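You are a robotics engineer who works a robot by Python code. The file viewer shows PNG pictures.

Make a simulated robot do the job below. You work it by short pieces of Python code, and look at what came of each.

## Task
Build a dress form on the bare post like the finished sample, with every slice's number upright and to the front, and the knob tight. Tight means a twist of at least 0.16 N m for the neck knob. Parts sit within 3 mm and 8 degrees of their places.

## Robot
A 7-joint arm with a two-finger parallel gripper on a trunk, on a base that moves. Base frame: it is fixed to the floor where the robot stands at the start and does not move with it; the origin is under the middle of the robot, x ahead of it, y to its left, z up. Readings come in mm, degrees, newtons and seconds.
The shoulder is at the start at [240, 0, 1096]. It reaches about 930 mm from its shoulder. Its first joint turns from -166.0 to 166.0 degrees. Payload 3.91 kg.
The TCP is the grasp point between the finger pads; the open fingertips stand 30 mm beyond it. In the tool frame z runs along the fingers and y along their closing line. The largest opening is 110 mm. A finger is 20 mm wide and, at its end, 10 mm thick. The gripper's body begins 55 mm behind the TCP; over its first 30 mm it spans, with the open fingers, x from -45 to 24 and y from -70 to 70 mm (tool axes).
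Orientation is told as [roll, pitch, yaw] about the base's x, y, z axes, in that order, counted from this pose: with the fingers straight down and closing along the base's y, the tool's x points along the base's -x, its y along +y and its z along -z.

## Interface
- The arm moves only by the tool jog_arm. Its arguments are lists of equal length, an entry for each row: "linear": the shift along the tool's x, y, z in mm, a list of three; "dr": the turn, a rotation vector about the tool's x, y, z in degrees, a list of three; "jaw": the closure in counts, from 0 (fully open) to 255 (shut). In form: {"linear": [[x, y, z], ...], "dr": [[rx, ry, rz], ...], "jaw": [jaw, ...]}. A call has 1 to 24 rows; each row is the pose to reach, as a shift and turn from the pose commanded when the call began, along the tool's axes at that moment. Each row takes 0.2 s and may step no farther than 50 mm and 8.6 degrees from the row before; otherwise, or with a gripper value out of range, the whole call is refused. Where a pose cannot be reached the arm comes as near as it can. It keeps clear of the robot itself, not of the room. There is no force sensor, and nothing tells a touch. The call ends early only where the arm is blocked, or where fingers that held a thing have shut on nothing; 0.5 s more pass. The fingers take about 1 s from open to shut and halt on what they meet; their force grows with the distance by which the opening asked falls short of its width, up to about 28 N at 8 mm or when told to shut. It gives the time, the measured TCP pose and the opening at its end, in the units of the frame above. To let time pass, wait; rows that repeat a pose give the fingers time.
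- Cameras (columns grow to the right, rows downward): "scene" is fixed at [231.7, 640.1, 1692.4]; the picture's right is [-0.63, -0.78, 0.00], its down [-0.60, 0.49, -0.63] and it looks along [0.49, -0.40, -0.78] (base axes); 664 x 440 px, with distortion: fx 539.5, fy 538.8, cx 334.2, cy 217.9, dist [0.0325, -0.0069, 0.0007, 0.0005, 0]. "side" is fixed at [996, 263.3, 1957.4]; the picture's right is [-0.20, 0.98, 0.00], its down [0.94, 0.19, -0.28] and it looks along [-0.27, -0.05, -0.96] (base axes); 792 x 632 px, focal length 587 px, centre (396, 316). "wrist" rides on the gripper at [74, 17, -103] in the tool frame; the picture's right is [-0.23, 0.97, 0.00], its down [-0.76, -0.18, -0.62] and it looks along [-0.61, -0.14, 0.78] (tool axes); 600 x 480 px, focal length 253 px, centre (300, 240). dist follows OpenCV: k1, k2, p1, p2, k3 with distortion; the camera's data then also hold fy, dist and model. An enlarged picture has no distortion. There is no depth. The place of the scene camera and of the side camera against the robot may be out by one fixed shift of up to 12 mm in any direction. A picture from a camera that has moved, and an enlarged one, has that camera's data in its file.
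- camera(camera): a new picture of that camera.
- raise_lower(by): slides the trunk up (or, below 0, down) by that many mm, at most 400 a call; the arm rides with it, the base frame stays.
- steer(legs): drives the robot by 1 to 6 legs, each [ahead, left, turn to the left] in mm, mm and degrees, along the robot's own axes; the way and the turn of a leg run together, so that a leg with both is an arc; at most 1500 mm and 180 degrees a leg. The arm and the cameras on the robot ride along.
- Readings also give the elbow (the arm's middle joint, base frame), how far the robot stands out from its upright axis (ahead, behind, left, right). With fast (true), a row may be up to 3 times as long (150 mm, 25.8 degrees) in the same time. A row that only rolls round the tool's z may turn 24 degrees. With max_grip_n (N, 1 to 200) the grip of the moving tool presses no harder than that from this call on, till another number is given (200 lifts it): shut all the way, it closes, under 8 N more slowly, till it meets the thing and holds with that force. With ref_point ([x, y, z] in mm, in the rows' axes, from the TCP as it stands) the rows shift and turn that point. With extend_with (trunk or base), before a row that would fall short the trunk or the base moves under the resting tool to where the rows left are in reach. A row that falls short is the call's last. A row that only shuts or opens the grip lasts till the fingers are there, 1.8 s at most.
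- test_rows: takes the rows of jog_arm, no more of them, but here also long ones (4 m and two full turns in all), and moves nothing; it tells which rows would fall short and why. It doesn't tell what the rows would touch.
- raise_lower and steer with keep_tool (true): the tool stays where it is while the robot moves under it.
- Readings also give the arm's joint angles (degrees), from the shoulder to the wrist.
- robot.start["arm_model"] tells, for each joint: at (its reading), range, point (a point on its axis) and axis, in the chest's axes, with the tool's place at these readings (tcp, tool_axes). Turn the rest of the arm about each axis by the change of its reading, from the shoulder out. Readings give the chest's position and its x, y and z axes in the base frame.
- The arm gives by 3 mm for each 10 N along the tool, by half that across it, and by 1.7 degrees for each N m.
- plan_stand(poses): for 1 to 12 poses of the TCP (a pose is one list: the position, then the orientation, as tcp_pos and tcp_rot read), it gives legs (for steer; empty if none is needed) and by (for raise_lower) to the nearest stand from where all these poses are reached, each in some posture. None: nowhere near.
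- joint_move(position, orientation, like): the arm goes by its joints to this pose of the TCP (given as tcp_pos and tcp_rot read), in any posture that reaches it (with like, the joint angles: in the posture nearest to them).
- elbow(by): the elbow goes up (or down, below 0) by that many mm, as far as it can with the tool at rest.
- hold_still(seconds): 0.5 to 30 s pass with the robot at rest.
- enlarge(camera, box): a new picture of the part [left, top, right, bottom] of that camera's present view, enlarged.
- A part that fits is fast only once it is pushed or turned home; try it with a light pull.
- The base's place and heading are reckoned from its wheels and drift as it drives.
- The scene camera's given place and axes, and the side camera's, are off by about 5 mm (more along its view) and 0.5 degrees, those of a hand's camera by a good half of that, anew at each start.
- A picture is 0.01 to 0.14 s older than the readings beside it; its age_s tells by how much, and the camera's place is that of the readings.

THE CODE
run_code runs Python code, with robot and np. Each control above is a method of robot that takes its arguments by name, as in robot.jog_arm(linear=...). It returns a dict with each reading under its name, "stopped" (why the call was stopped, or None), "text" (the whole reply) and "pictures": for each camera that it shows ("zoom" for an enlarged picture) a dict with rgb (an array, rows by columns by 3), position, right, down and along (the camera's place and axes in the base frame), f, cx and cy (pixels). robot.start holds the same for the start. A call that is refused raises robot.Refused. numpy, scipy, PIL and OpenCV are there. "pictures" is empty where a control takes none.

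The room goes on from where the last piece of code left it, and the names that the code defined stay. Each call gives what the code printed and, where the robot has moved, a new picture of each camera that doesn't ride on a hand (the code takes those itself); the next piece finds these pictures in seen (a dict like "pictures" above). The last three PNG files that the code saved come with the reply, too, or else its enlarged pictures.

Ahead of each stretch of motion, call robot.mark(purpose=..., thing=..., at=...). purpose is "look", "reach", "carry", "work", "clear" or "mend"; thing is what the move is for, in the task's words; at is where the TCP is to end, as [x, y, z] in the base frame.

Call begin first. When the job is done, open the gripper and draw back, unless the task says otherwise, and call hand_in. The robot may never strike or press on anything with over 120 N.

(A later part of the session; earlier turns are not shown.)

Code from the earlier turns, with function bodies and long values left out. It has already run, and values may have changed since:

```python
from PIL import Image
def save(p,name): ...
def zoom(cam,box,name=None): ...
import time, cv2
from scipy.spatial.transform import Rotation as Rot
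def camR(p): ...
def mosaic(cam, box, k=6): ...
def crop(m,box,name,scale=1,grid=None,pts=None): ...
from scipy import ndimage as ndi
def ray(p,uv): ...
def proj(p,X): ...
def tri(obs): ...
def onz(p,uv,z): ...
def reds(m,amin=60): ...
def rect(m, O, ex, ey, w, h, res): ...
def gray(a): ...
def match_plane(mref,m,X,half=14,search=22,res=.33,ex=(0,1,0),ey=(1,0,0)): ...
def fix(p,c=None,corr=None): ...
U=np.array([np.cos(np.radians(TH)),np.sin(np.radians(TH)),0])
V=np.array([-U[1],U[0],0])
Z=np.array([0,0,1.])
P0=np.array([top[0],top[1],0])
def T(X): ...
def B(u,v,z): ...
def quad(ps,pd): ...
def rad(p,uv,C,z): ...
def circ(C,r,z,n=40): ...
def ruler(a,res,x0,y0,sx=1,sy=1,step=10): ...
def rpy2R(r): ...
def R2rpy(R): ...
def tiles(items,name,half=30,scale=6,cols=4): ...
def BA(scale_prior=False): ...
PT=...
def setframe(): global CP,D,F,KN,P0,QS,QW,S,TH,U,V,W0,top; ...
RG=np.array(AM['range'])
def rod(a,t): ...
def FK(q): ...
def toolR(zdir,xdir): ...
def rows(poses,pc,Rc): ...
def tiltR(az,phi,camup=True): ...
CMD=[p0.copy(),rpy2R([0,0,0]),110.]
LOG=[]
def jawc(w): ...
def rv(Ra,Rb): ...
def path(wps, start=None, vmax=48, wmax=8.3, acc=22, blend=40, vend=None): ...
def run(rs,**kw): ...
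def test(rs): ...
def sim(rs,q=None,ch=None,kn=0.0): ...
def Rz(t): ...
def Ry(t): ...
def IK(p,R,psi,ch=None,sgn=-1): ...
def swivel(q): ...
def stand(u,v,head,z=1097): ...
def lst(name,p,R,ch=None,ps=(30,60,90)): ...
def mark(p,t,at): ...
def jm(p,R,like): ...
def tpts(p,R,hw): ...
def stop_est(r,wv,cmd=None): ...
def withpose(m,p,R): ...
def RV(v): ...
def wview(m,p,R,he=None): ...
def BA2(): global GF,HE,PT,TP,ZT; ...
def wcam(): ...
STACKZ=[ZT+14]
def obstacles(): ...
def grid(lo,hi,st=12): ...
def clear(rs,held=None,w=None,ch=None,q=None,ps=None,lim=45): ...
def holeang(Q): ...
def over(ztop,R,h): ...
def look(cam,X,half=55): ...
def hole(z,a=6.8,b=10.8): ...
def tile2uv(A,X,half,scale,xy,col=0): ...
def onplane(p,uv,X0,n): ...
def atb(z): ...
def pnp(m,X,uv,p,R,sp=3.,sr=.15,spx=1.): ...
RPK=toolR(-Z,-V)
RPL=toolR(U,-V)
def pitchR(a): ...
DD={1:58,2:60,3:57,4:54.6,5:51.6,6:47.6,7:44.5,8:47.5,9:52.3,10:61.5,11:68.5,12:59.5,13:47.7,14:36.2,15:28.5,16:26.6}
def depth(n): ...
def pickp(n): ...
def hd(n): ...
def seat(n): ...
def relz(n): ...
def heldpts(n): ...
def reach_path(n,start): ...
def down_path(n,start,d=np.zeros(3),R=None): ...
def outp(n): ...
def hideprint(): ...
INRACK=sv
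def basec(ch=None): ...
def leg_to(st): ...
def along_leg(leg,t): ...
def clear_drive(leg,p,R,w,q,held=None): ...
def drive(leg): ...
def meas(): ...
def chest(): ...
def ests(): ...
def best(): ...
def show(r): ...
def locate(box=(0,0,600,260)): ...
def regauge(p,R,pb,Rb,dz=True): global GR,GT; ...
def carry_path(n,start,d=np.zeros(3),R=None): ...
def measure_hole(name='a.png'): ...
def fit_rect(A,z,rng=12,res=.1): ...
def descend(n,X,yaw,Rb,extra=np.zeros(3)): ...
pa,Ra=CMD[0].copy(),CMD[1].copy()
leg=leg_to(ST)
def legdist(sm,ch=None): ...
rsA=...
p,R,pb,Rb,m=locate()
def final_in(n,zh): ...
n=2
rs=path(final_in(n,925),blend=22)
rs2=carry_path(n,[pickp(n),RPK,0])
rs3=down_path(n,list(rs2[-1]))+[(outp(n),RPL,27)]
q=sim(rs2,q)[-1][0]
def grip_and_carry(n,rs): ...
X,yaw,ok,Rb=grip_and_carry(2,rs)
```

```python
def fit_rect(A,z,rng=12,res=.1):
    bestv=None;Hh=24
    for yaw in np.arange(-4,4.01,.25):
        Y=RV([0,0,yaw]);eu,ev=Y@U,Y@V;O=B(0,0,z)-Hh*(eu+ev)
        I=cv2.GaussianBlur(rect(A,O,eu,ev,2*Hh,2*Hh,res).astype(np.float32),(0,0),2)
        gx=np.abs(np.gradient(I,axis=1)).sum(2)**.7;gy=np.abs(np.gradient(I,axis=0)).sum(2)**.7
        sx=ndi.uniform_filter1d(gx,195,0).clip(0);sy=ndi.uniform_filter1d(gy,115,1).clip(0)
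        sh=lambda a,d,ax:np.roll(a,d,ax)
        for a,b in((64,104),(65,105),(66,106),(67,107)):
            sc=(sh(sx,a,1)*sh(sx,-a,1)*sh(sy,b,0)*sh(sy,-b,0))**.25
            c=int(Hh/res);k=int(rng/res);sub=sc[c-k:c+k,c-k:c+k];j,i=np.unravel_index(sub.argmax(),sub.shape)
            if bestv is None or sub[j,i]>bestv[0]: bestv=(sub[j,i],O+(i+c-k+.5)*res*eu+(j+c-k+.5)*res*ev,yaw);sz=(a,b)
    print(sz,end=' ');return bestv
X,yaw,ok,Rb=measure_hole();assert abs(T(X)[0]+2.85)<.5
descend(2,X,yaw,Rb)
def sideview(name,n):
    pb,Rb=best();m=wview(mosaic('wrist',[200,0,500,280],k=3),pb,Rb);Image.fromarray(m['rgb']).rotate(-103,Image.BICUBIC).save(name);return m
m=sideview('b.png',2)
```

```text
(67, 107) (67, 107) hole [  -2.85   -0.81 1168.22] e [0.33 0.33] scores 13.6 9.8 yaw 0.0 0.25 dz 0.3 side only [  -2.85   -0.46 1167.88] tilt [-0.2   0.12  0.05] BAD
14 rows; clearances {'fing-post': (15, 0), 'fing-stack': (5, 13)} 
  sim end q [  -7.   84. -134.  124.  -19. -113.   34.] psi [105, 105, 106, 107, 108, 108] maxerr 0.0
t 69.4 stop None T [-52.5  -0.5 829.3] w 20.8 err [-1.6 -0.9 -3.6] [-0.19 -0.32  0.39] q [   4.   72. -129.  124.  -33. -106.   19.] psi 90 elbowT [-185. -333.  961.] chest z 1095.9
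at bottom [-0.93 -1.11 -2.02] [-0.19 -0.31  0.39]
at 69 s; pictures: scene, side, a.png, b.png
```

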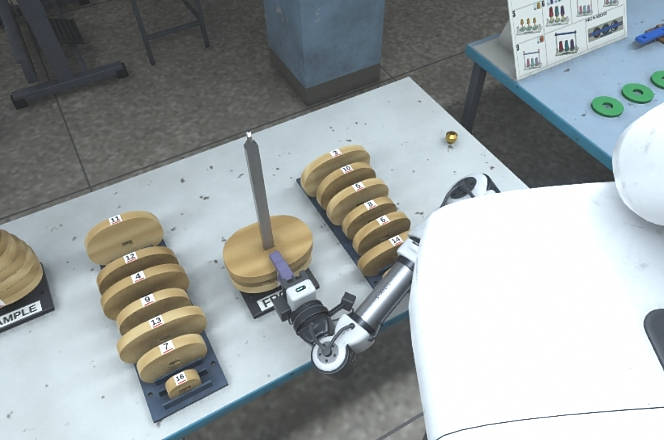

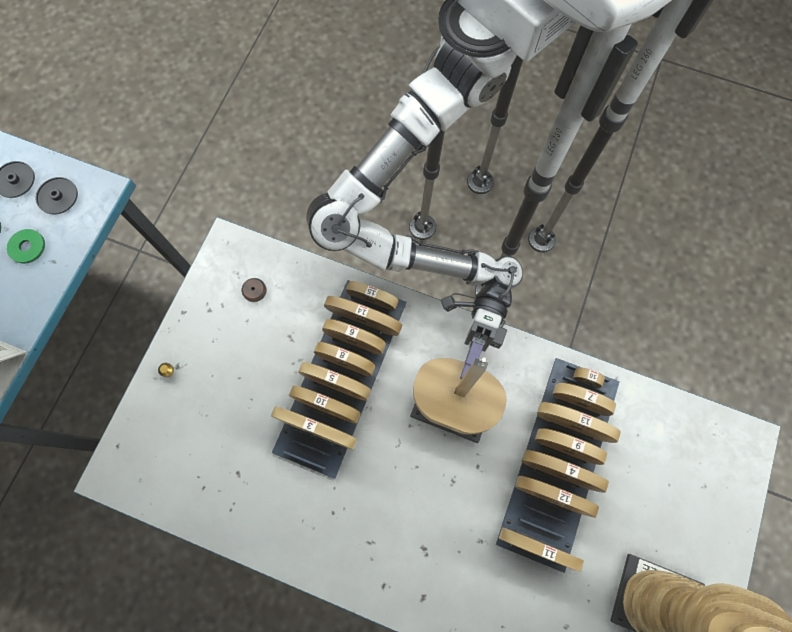

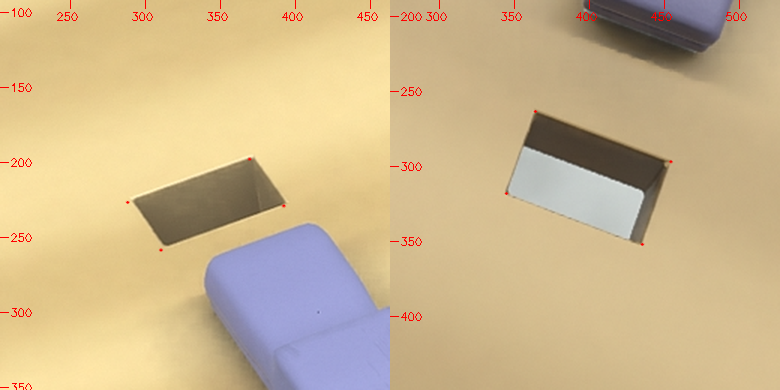

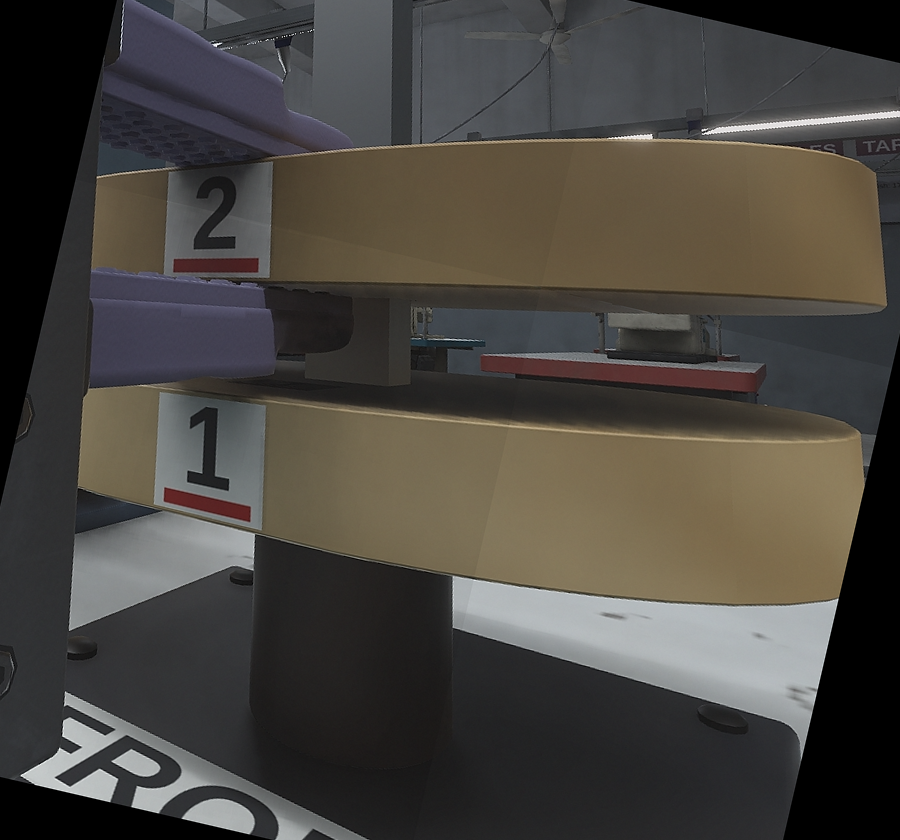

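```python
def bars(m):
    L=[T(onplane(m,c,P0,V)) for c,h,a in reds(m,150)]
    return np.array(sorted([x.tolist() for x in L if -80<x[0]<-15],key=lambda x:x[2]))
b=bars(m);print(b,'gap',b[-1,2]-b[-2,2]-21)
def release(n,gap,look_=True):
    pa,Ra=CMD[0]+max(0,18.5-gap)*Z,CMD[1].copy()
    po=pa-(max(DD[n],DD[n-1])-DD[n]+depth(n)+8)*U
    mark('clear','slice %d'%n,po)
    rs=[(CMD[0].copy(),Ra,25)]+path([(po,Ra,25,14)],start=[pa,Ra,25],acc=12)
    run(rs);STACKZ[0]=seat(n)+21
    m=sideview('b.png',n);b=bars(m);print('bars',b[:,[0,2]].round(1).tolist(),'steps',np.diff(b[:,2]),'expect z',seat(n)+2.9);return b
b=release(2,b[-1,2]-b[-2,2]-21)
```

```text
Traceback (most recent call last):
  File "code54", line 5, in <module>
    b=bars(m);print(b,'gap',b[-1,2]-b[-2,2]-21)
                            ~^^^^^^
IndexError: too many indices for array: array is 1-dimensional, but 2 were indexed
at 69 s; pictures: none, as the robot has not moved
```

```python
def reds(m,amin=60):
    a=m['rgb'].astype(float)
    red=(a[...,0]>1.55*a[...,1])&(a[...,2]>.8*a[...,1])&(a[...,0]-a[...,1]>28)
    lab,n=ndi.label(red); out=[]
    for i,sl in enumerate(ndi.find_objects(lab)):
        ys,xs=np.nonzero(lab[sl]==i+1)
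        if len(ys)<amin: continue
        P=np.c_[xs+sl[1].start+.5,ys+sl[0].start+.5]; c=P.mean(0)
        w,v=np.linalg.eigh(np.cov(P.T)); L=np.sqrt(12*w[1])
        if w[1]/max(w[0],1e-6)>6: out.append((c,v[:,1]*L/2,len(ys)))
    return out
b=bars(m);print(b,'gap',b[-1,2]-b[-2,2]-21)
```

```text
[[-53.67   0.   784.07]
 [-53.86   0.   823.47]] gap 18.394143480443518
at 69 s; pictures: none, as the robot has not moved
```

```python
DD[2]=56.5
def release(n,gap):
    pa,Ra=CMD[0].copy(),CMD[1].copy()
    po=pa-(max(DD[n],DD[n-1])-DD[n]+depth(n)+8)*U
    mark('clear','slice %d'%n,po)
    up=max(0,17.8-gap)*Z
    rs=[(pa+up,Ra,25)]*(1 if up[2]==0 else 3)+path([(po+up,Ra,25,14)],start=[pa+up,Ra,25],acc=12)
    run(rs);STACKZ[0]=seat(n)+21
    m=sideview('c.png',n);b=bars(m);print('bars',b[:,[0,2]].round(1).tolist(),'steps',np.diff(b[:,2]),'expect z',seat(n)+2.9);return b
b=release(2,b[-1,2]-b[-2,2]-21)
```

```text
t 71.3 stop None T [-92.1  -0.3 833.3] w 25.0 err [ 0.9 -1.1  0.4] [-0.16 -0.12 -0.01] q [  10.   62. -129.  128.  -44. -106.    8.] psi 75 elbowT [-229. -345.  910.] chest z 1097.6
bars [[-56.6, 784.3], [-46.8, 804.0]] steps [19.67] expect z 804.9
at 71 s; pictures: scene, side, c.png
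```

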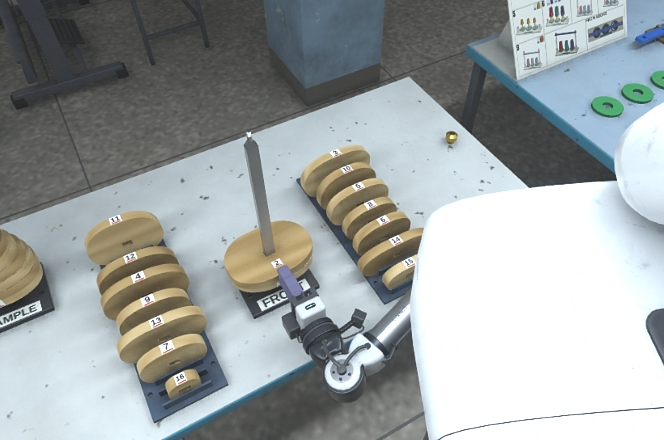

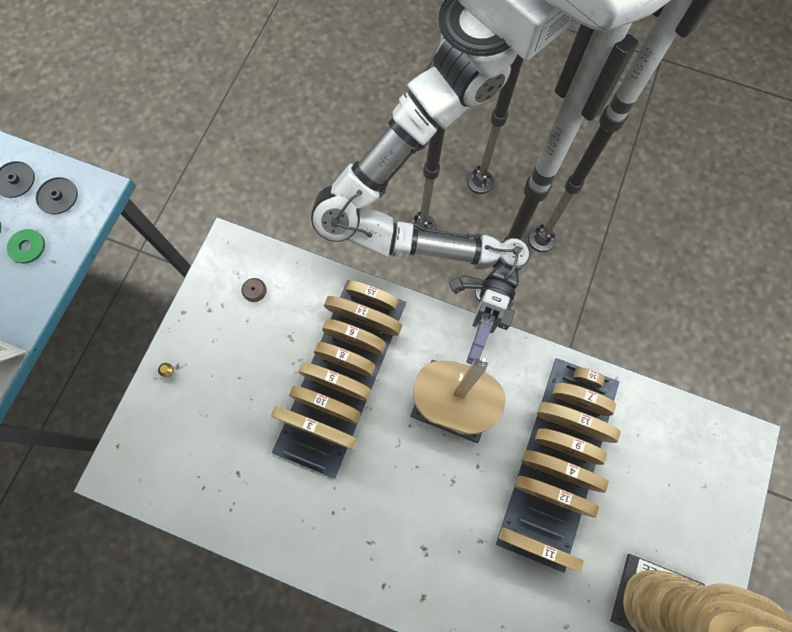

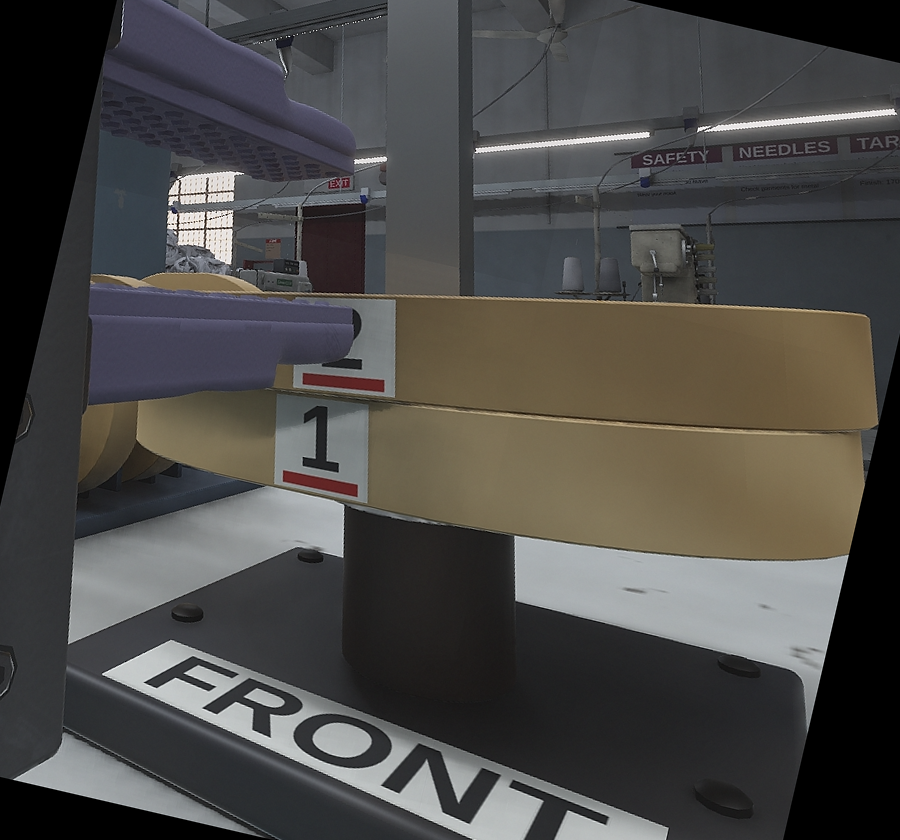

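```python
def stack_check(n,name='a.png'):
    pb,Rb=best();m=wview(mosaic('wrist',[200,0,600,280],k=3),pb,Rb);out=[]
    for k in range(1,n+1):
        Xk=B(-DD[k],0,seat(k)+2.9);c=[T(onplane(m,c,Xk,U)) for c,h,a in reds(m,60)]
        c=[x for x in c if abs(x[2]-Xk[2])<8 and abs(x[1])<15]
        if c: out.append((k,round(float(c[0][1]),1),round(float(c[0][2]-Xk[2]),1)))
    print('slice, label v, dz:',out)
    zt=seat(n)+21;A2=look('side',B(0,0,zt));A1=look('scene',B(0,0,zt))
    Image.fromarray(np.hstack([ruler(rect(A,B(80,100,zt),-V,-U,200,160,.3),.3,100,80,-1,-1,20) for A in (A1,A2)])).save(name)
stack_check(2)
def reach_path(n,start):
    t=T(pickp(n));sg=np.sign(t[1]);s0=T(start[0]);zs=t[2]+depth(n)+28
    zh=max([zs+10]+[T(PT['r%d'%k])[2]+60 for k in INRACK if T(PT['r%d'%k])[1]*sg>0 and T(PT['r%d'%k])[0]<t[0]+60])
    return path([(B(s0[0]-2,sg*70,max(s0[2]+35,875)),pitchR(42),33),(B(min(t[0],.3*t[0]-40),sg*190,max(zh+20,(s0[2]+zh)/2)),pitchR(78),33)]+final_in(n,zh),start=start,blend=24)
n=3;INRACK.discard(n);rs=reach_path(n,list(CMD));clear(rs);print(test(rs));print([round(x[0][3]) for x in sim(rs)])
```

```text
slice, label v, dz: [(1, 0.7, 0.2), (2, -4.7, -0.1)]
19 rows; clearances {'fing-stack': (0, 0), 'fing-s10': (8, 18)} 
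  sim end q [  9.  76. -76.  61.  71. -96. -66.] psi [74, 71, 67, 66, 69, 71, 71, 71] maxerr 0.0
every row is in reach
[131, 135, 140, 143, 145, 145, 142, 136, 128, 119, 107, 94, 80, 66, 62, 62, 62, 62, 61]
at 71 s; pictures: scene, side, a.png
```

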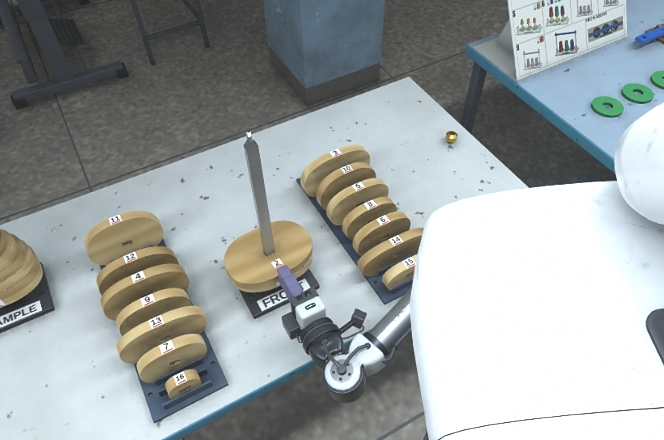

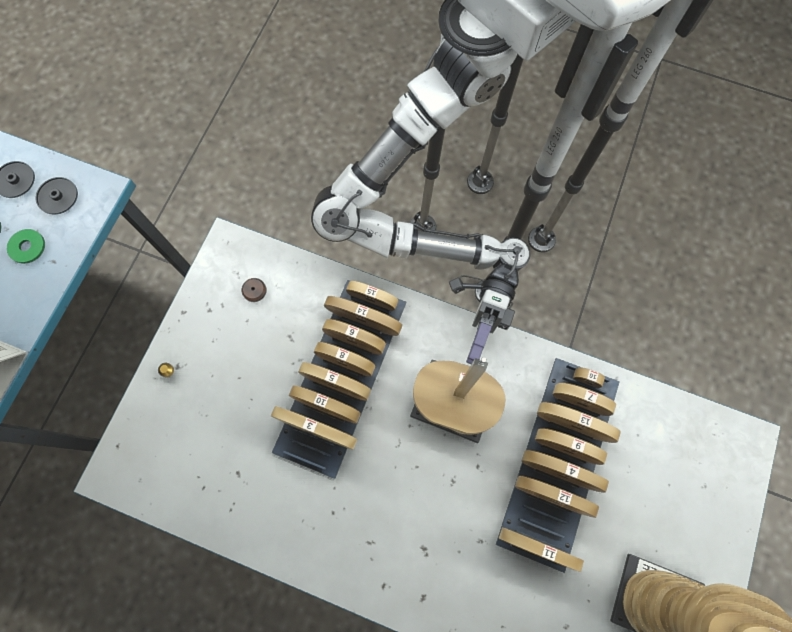

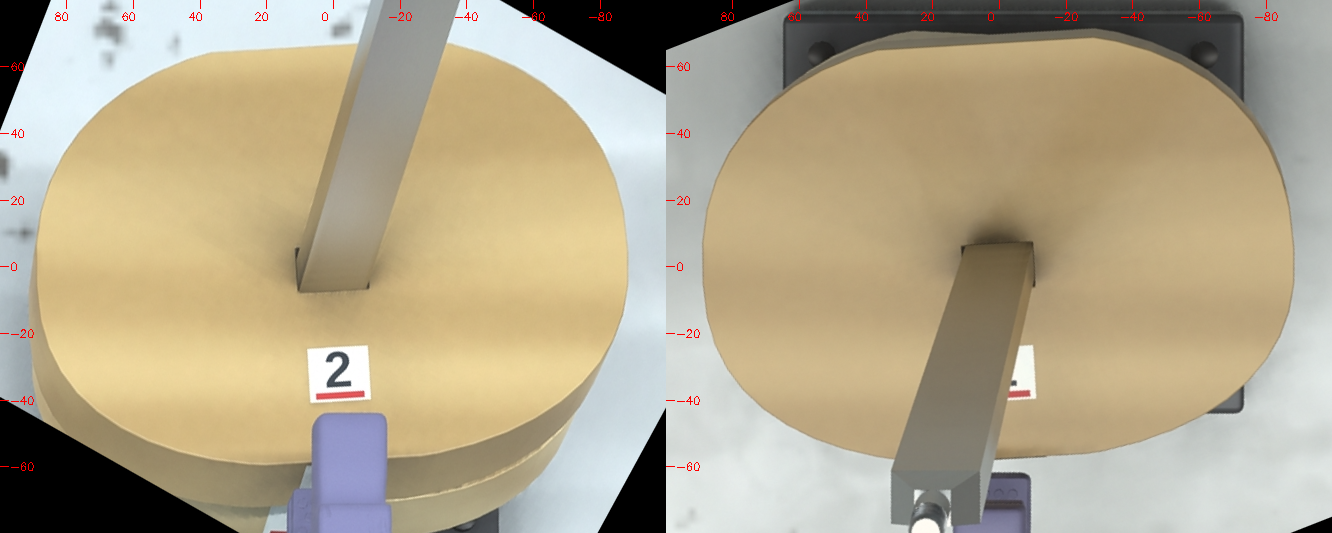

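```python
X,yaw,ok,Rb=grip_and_carry(3,rs)
```

```text
t 76.2 stop None T [ 162.2 -241.4  840. ] w 20.8 err [ 1.8 -1.7  1.3] [-0.31 -0.05 -0.01] q [  9.  78. -78.  61.  73. -94. -66.] psi 74 elbowT [-182. -356. 1026.] chest z 1097.3
pick err [ 0.77 -0.52  0.44]
18 rows; clearances {'fing-s10': (19, 0), 'held-table': (22, 0), 'held-rack-1': (0, 0), 'fing-post': (15, 17), 'held-post': (10, 17)} 
  sim end q [   7.   93.  -79.  142.    9. -110.   -5.] psi [74, 73, 72, 72, 76, 86, 89] maxerr 0.0
t 80.3 stop None T [ -52.     0.1 1159.3] w 20.9 err [-0.5  0.1  0.9] [-0.23 -0.16  0.19] q [   6.   92.  -79.  142.    8. -110.   -6.] psi 88 elbowT [-167. -346. 1118.] chest z 1098.0
(67, 107) (67, 107) hole [  -1.44    1.59 1167.36] e [0. 0.] scores 14.9 11.4 yaw 0.25 0.25 dz -1.8 side only [  -0.96    1.45 1169.17] tilt [-0.2  -0.1   0.03] OK
at 80 s; pictures: scene, side, b.png, a.png
```

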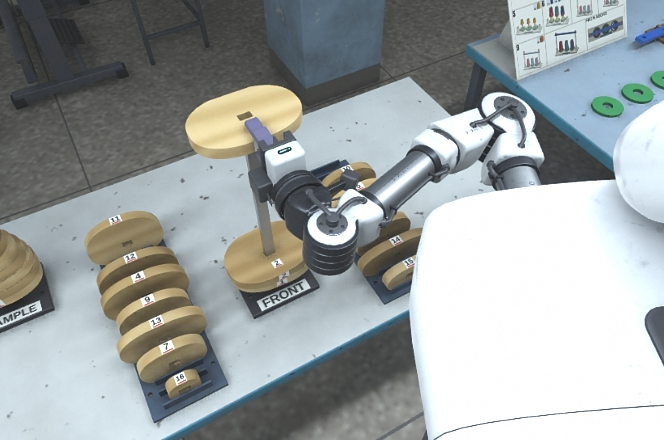

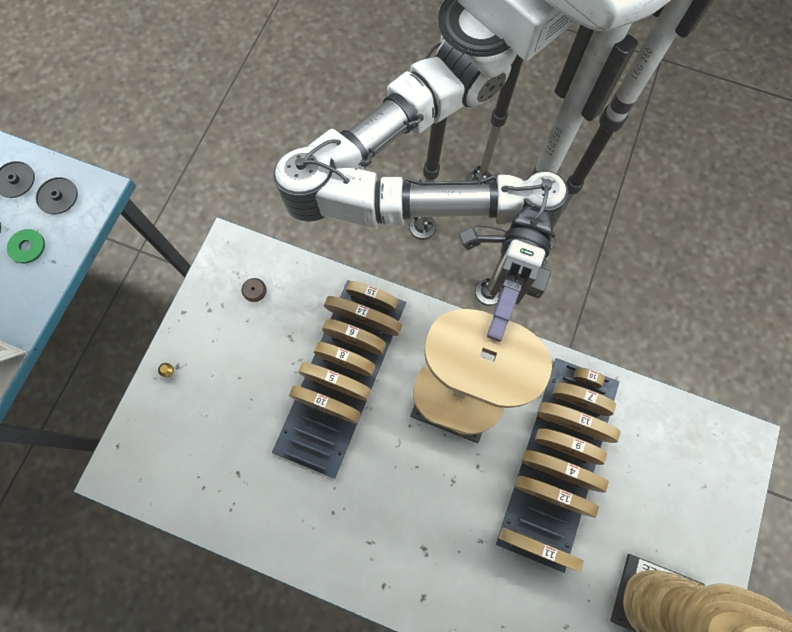

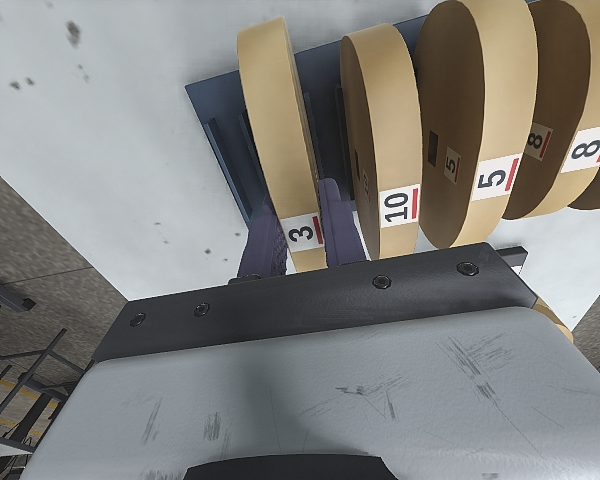

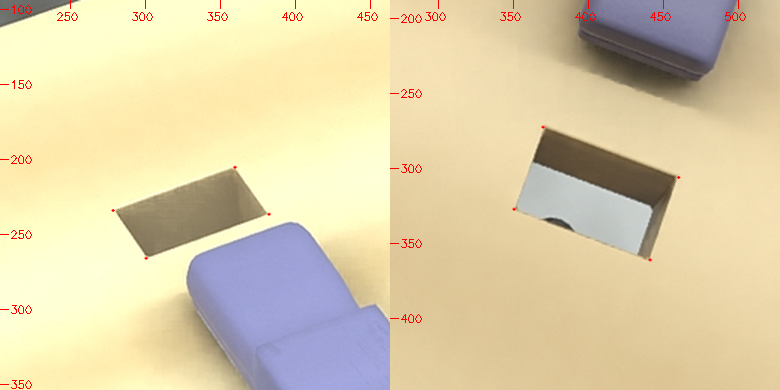

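```python
def getgap(n):
    m=sideview('b.png',n);rr=reds(m,150);zs=[]
    for k,z in((n-1,seat(n-1)+2.9),(n,relz(n)-7.6)):
        c=[T(onplane(m,c,B(-DD[k],0,0),U)) for c,h,a in rr];c=[x for x in c if abs(x[2]-z)<8 and abs(x[1])<15]
        zs.append(c[0][2] if c else None)
    assert zs[1] is not None,'held label not found'
    g=zs[1]-(zs[0] if zs[0] is not None else seat(n-1)+2.9)-21;print('gap %.1f'%g,zs);return g
def release(n,gap):
    pa,Ra=CMD[0].copy(),CMD[1].copy();ov=DD[n-1]-DD[n]+depth(n)   # finger length over the slice below
    L=max(ov,depth(n))+7;up=max(0,17.6-gap)
    sink=np.clip(gap+up-14.5,0,5) if ov-depth(n)<5 else 0
    po=pa-L*U+(up-sink)*Z
    mark('clear','slice %d'%n,po)
    st=[pa+up*Z,Ra,25]
    w=[(st[0]-max(ov-22,2)*U,Ra,25,12),(st[0]-max(ov-10,12)*U-sink*Z,Ra,25,12)] if sink else []
    rs=([(st[0],Ra,0)] if up>.4 else [])+[tuple(st) if up>.4 else (pa,Ra,25)]+path(w+[(po,Ra,25,12)],start=st,acc=12,blend=3)
    run(rs);STACKZ[0]=seat(n)+21
    sideview('c.png',n);stack_check(n)
def put(n,X,yaw,ok,Rb):
    assert ok and np.abs(T(X)[:2]).max()<8 and abs(yaw)<3
    descend(n,X,yaw,Rb);g=getgap(n);assert 15<g<24;release(n,g)
put(3,X,yaw,ok,Rb)
```

```text
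14 rows; clearances {'fing-post': (14, 0), 'fing-stack': (6, 13)} 
  sim end q [   4.   75. -127.  127.  -30. -107.   19.] psi [88, 89, 90, 91, 92, 92] maxerr 0.0
t 83.5 stop None T [-50.8  -2.8 854.2] w 20.9 err [-1.  -1.2 -0.4] [-0.25 -0.24  0.39] q [  12.   64. -123.  127.  -40.  -99.    8.] psi 77 elbowT [-226. -355.  924.] chest z 1097.1
at bottom [-0.04 -0.71 -1.18] [-0.25 -0.21  0.35]
gap 19.5 [np.float64(805.1646850393341), np.float64(845.6725724157259)]
t 85.3 stop None T [-91.8  -3.3 849.2] w 25.0 err [-0.  -1.9 -0.4] [-0.25 -0.24  0.39] q [  18.   55. -127.  131.  -49.  -98.   -0.] psi 64 elbowT [-267. -366.  872.] chest z 1097.6
slice, label v, dz: [(1, 1.5, 0.3), (2, -3.9, 0.0)]
at 85 s; pictures: scene, side, b.png, c.png, a.png
```

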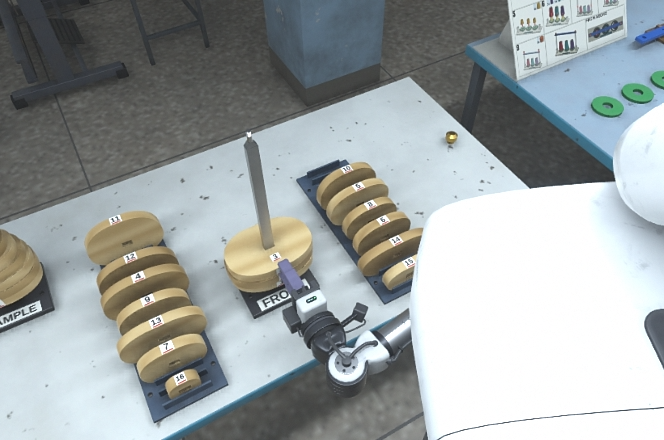

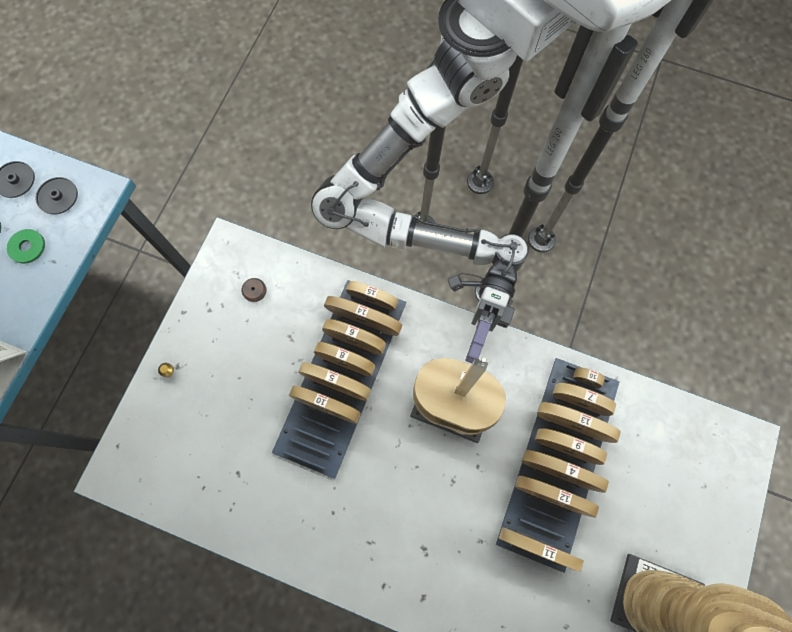

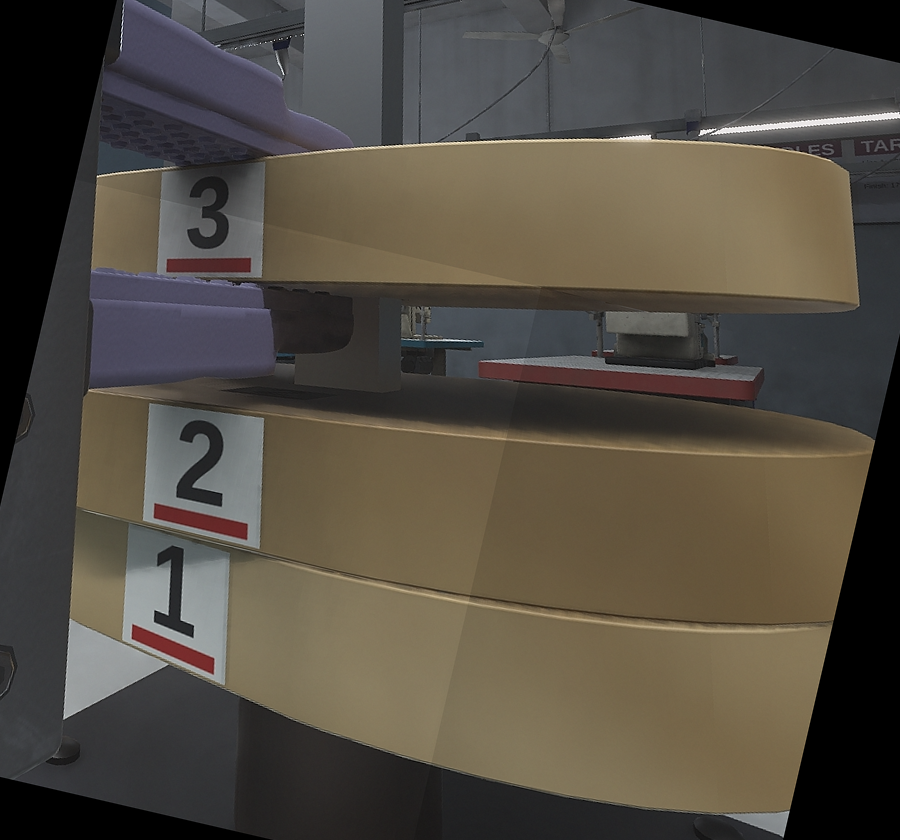

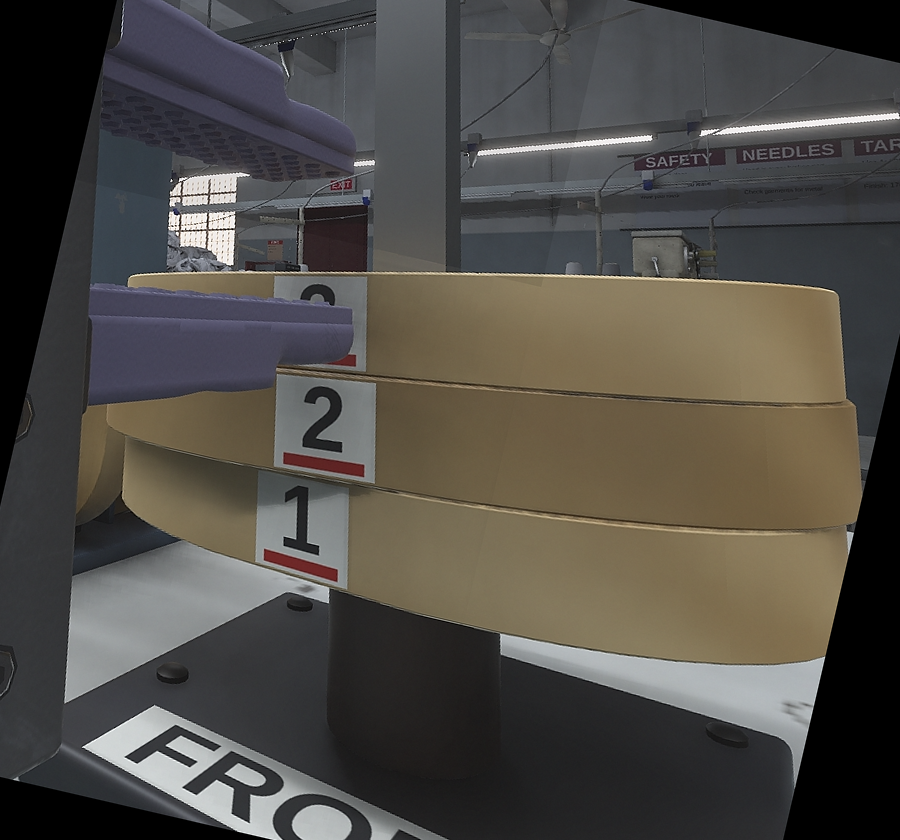

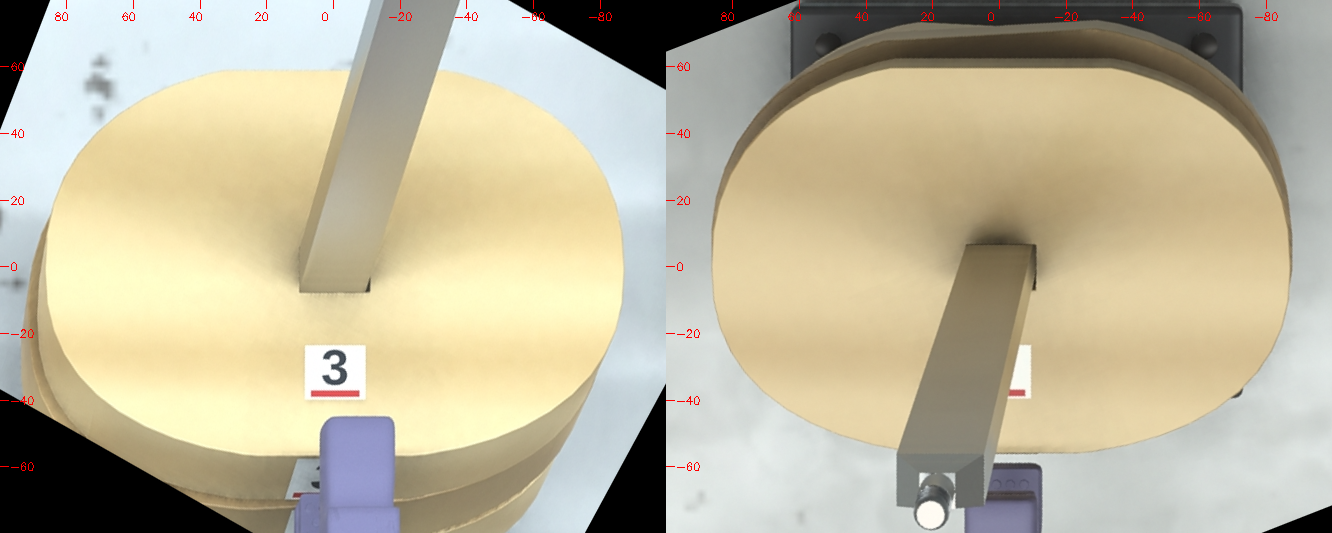

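```python
def heading(): Rc=chest()[1];return np.degrees(np.arctan2(Rc[1,0],Rc[0,0]))
ST=stand(-569,-48,heading());leg=leg_to(ST);print(leg)
s0=T(CMD[0])
rsA=path([(B(s0[0]-4,60,885),pitchR(42),33),(B(-105,135,905),RPK,33)],blend=30)
clear(rsA);print(test(rsA));q=sim(rsA)[-1][0];clear_drive(leg,rsA[-1][0],RPK,33,q)
f,_=along_leg(leg,1)
def simcycle(ns,first_start,q,chh):
    global INRACK
    sv=set(INRACK);sz=STACKZ[0]
    try:
        for n in ns:
            print('--- slice',n);INRACK.discard(n)
            rs=path(final_in(n,first_start[0][2]),start=first_start,blend=22) if n==ns[0] else reach_path(n,[outp(n-1),RPL,25])
            clear(rs,ch=chh,q=q,lim=40);sm=sim(rs,q,chh);q=sm[-1][0]
            rs=carry_path(n,[pickp(n),RPK,0]);clear(rs[4:],heldpts(n),21,ch=chh,q=sim(rs[:4],q,chh)[-1][0],lim=40);sm2=sim(rs,q,chh);q=sm2[-1][0]
            rs=down_path(n,list(rs[-1]))+[(outp(n),RPL,27)];sm3=sim(rs,q,chh);q=sm3[-1][0];STACKZ[0]=seat(n)+21
            print('  j4max',[round(max(x[0][3] for x in s_)) for s_ in(sm,sm2,sm3)],'end',q.round(),'leg',min(legdist(sm+sm2+sm3,chh)))
    finally: INRACK=sv;STACKZ[0]=sz
simcycle(range(4,11),[f(rsA[-1][0]),RPK,33],q,ST)
```

```text
[-132, 89, 0.0]
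13 rows; clearances {'fing-stack': (0, 0)} 
  sim end q [-114.   69.   71.  104.  -73. -113.  -99.] psi [62, 49, 3, -43, -62, -62] maxerr 0.0
every row is in reach
0.0 tcp [-105.  135.  905.] base [-705.  -80.    0.] 1 rows; clearances {'fing-s7': (72, 0), 'fing-s13': (61, 0), 'fing-stack': (49, 0)} 
  sim end q [-114.   69.   71.  104.  -73. -113.  -99.] psi [-62, -62] maxerr 0.0
0.2 tcp [-121.  163.  905.] base [-721.  -53.    0.] 1 rows; clearances {'fing-s7': (63, 0), 'fing-s13': (68, 0), 'fing-stack': (76, 0)} 
  sim end q [-114.   69.   71.  104.  -73. -113.  -99.] psi [-62, -62] maxerr 0.0
0.4 tcp [-137.  190.  905.] base [-737.  -25.    0.] 1 rows; clearances {'fing-s7': (64, 0), 'fing-s13': (79, 0)} 
  sim end q [-114.   69.   71.  104.  -73. -113.  -99.] psi [-62, -62] maxerr 0.0
0.6 tcp [-153.  218.  905.] base [-753.    2.    0.] 1 rows; clearances {'fing-s7': (68, 0)} 
  sim end q [-114.   69.   71.  104.  -73. -113.  -99.] psi [-62, -62] maxerr 0.0
0.8 tcp [-169.  245.  905.] base [-769.   30.    0.] 1 rows; clearances {'fing-s7': (76, 0)} 
  sim end q [-114.   69.   71.  104.  -73. -113.  -99.] psi [-62, -62] maxerr 0.0
1.0 tcp [-185.  273.  905.] base [-785.   57.    0.] 1 rows; clearances {'fing-s7': (86, 0)} 
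  sim end q [-114.   69.   71.  104.  -73. -113.  -99.] psi [-62, -62] maxerr 0.0
--- slice 4
11 rows; clearances {'fing-s9': (9, 10), 'fing-s12': (8, 10)} 
  sim end q [-71.  77.  71.  44. -68. -93. -86.] psi [-62, -65, -68, -68, -68] maxerr 0.0
14 rows; clearances {'held-post': (10, 13), 'fing-post': (13, 13)} 
  sim end q [ -90.   56.   59.  138.  -15.  -71. -132.] psi [-64, -58, -52, -46, -46, -46] maxerr 0.0
  j4max [101, 138, 139] end [-149.   29.  128.  132.   19.  -28. -129.] leg 205
--- slice 5
18 rows; clearances {'fing-stack': (0, 0), 'fing-s10': (8, 17), 'fing-s8': (9, 17), 'fing-rack-1': (38, 17)} 
  sim end q [ -34.   67.   59.   59.  -54. -102. -130.] psi [-30, -23, -31, -49, -52, -52, -52] maxerr 0.0
14 rows; clearances {'held-post': (10, 13), 'fing-post': (12, 13)} 
  sim end q [ -93.   61.   64.  138.  -15.  -69. -139.] psi [-53, -57, -61, -61, -54, -53] maxerr 0.0
  j4max [140, 138, 139] end [-138.   34.  121.  135.   22.  -34. -138.] leg 205
--- slice 6
17 rows; clearances {'fing-stack': (0, 0), 'fing-s8': (8, 16), 'fing-s14': (10, 16), 'fing-rack-1': (29, 16)} 
  sim end q [ -46.   59.   67.   88.  -56. -108. -146.] psi [-38, -39, -42, -52, -53, -53, -53] maxerr 0.0
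14 rows; clearances {'held-post': (10, 13), 'fing-post': (8, 13)} 
  sim end q [ -97.   71.   70.  137.  -15.  -66. -149.] psi [-61, -66, -70, -71, -65, -64] maxerr 0.0
  j4max [141, 137, 138] end [-127.   45.  115.  136.   26.  -41. -152.] leg 205
--- slice 7
17 rows; clearances {'fing-stack': (0, 0), 'fing-s13': (8, 16), 'fing-s16': (13, 16), 'fing-rack1': (23, 16)} 
  sim end q [-101.   86.   98.   88.  -86.  -82. -104.] psi [-52, -71, -83, -89, -93, -93, -93] maxerr 0.0
14 rows; clearances {'held-post': (10, 13), 'fing-post': (5, 13)} 
  sim end q [ -98.   74.   71.  137.  -14.  -65. -153.] psi [-90, -84, -78, -71, -68, -68] maxerr 0.0
  j4max [140, 137, 138] end [-122.   49.  111.  138.   24.  -45. -155.] leg 205
--- slice 8
17 rows; clearances {'fing-stack': (0, 0), 'fing-rack-1': (28, 16), 'fore-stack': (39, 16)} 
  sim end q [ -43.   68.   73.   75.  -64. -100. -142.] psi [-56, -62, -63, -63, -63, -63, -63] maxerr 0.0
14 rows; clearances {'held-post': (10, 13), 'fing-post': (8, 13)} 
  sim end q [ -98.   74.   71.  137.  -14.  -65. -153.] psi [-65, -69, -74, -75, -69, -68] maxerr 0.0
  j4max [142, 137, 139] end [-120.   51.  108.  139.   21.  -48. -154.] leg 205
--- slice 9
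17 rows; clearances {'fing-stack': (0, 0), 'fing-s13': (8, 16), 'fing-rack1': (36, 16)} 
  sim end q [-84.  87.  97.  63. -90. -83. -95.] psi [-59, -75, -86, -91, -94, -94, -94] maxerr 0.0
14 rows; clearances {'held-post': (10, 13), 'fing-post': (12, 13)} 
  sim end q [-100.   77.   73.  138.  -14.  -65. -156.] psi [-92, -87, -83, -74, -71, -71] maxerr 0.0
  j4max [141, 138, 142] end [-118.   56.  105.  142.   18.  -52. -157.] leg 205
--- slice 10
18 rows; clearances {'fing-stack': (0, 0)} 
  sim end q [ -27.   80.   74.   35.  -71.  -91. -122.] psi [-62, -69, -70, -70, -72, -72, -72] maxerr 0.0
14 rows; clearances {'held-post': (10, 13), 'fing-post': (19, 13)} 
  sim end q [-102.   82.   75.  139.  -14.  -64. -162.] psi [-73, -77, -82, -84, -78, -77] maxerr 0.0
  j4max [144, 139, 144] end [-115.   64.  104.  144.   17.  -56. -164.] leg 205
at 85 s; pictures: scene, side
```

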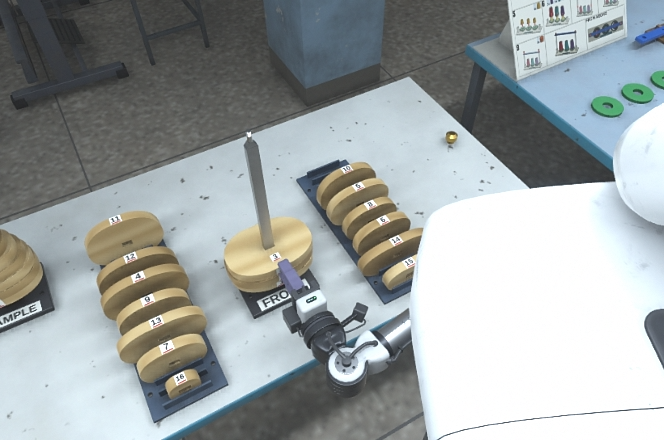

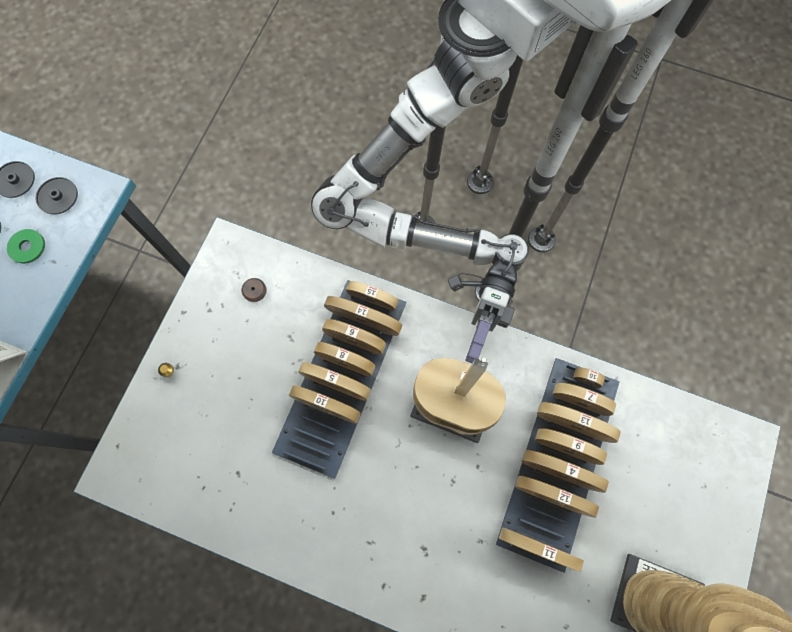

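```python
MID=RG.mean(1);HALF=(RG[:,1]-RG[:,0])/2
def sim2(rs,q,ch,start,k,f0,pw,sub=2):
    q=np.array(q,float);c,Rc=ch;out=[];pa,Ra=start[0],start[1]
    for row in list(rs):
        r_=rv(Ra,row[1])
        for s_ in range(1,sub+1):
            pt=Rc.T@(pa+(row[0]-pa)*s_/sub-c);Rt=Rc.T@Rot.from_rotvec(r_*s_/sub).as_matrix()@Ra
            for it in range(3):
                p,R,ax,pts=FK(q);J=np.vstack([np.cross(ax,p-pts).T/300,ax.T]);e=np.r_[(pt-p)/300,rv(R,Rt)]
                Jp=J.T@np.linalg.inv(J@J.T+1e-4*np.eye(6));dq=Jp@e
                x=(q-MID)/HALF
                if it==0: dq+=(np.eye(7)-Jp@J)@(-k*np.sign(x)*(np.maximum(0,np.abs(x)-f0)/(1-f0))**pw)
                q=np.clip(q+np.clip(np.degrees(dq),-15,15),RG[:,0],RG[:,1])
        pa,Ra=row[0],row[1]
        p,R,ax,pts=FK(q);out.append((q.copy(),c+Rc@pts[3],c+Rc@pts[5],np.linalg.norm(pt-p)+np.degrees(np.linalg.norm(rv(R,Rt)))))
    return out
def logch(c0,b):
    p,R,_,_=FK(b['joint angles']);Rc=c0[1]@R.T;return c0[0]-Rc@p,Rc
real=np.array([swivel(a['joint angles']) for _,_,_,a in LOG]);print(real.round())
def pred(k,f0,pw): return np.array([swivel(sim2(part,b['joint angles'],logch(c0,b),c0,k,f0,pw)[-1][0]) for c0,part,b,a in LOG])
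print((pred(0,.5,1)-real).round())
for f0,pw,ks in((.8,1,(.05,.15,.4)),(.7,1,(.03,.1,.2)),(.6,2,(.1,.2,.4)),(0,7,(.05,.15,.3))):
    for k in ks:
        e=pred(k,f0,pw)-real;print(f0,pw,k,round(np.sqrt(np.mean(e**2)),1),e.round().astype(int))
```

```text
[ 71.  84.  84.  83.  83.  83.  95.  95.  76.  77.  72.  40.  89.  88. 105.  90.  75.  74.  88.  77.  64.]
[  0.  -3.   0.  -1.  -0.   0.  -1.   1. -16.   2.  -2.   1.  -0.   2.  -1.  18.  12.  -4.  -1.  15.  10.]
0.8 1 0.05 4.8 [ 0  1  3 -1  1  0  0  2 -8  4  0  1  0  2  0 14  7  1  2 11  6]
0.8 1 0.15 4.0 [ 0  8  7 -1  2  0  0  3  4  7  2  1  0  3  0  6 -3  6  8  3  0]
0.8 1 0.4 8.2 [  0   9  11  -1   4   0   0   4  12  11   6   1   1   3   1 -13 -15  11  17  -6  -6]
0.7 1 0.03 5.1 [ 0  1  4  0  2  0  0  2 -9  5  1  1  1  5 -2 12  8  1  4 11  6]
0.7 1 0.1 5.7 [ 0  7  8  0  6  1  0  3  5 11  4  1  3 11 -4  1 -2 10 10  3 -2]
0.7 1 0.2 10.2 [  0   9   9   0  10   1   0   3  18  18   3   1   6  15  -5 -15 -13  18  11  -7 -10]
0.6 2 0.1 4.5 [ 0  5  6 -1  5  1  0  2  1  9  3  1  2  8 -3  3  0  7  8  4  0]
0.6 2 0.2 8.1 [  0   8   8  -1   7   2   0   2  12  15   3   1   4  10  -5 -11  -9  15  10  -5  -7]
0.6 2 0.4 13.4 [ -1   9   7  -2   8   4  -1   2  20  21   2   1   7  11  -6 -30 -20  23  11 -19 -14]
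0 7 0.05 4.4 [ 0  1  3 -1  2  1  0  1 -9  4  0  1  1  3 -3 11  7  1  3  9  6]
0 7 0.15 4.1 [ 0  7  5 -1  4  1  0  0  2  8  1  1  2  4 -5 -3 -3  8  8 -1 -2]
0 7 0.3 8.6 [  0   9   5  -2   5   2   0  -1  11  11   1   1   4   4  -6 -19 -13  14   9 -13 -10]
at 85 s; pictures: none, as the robot has not moved
```

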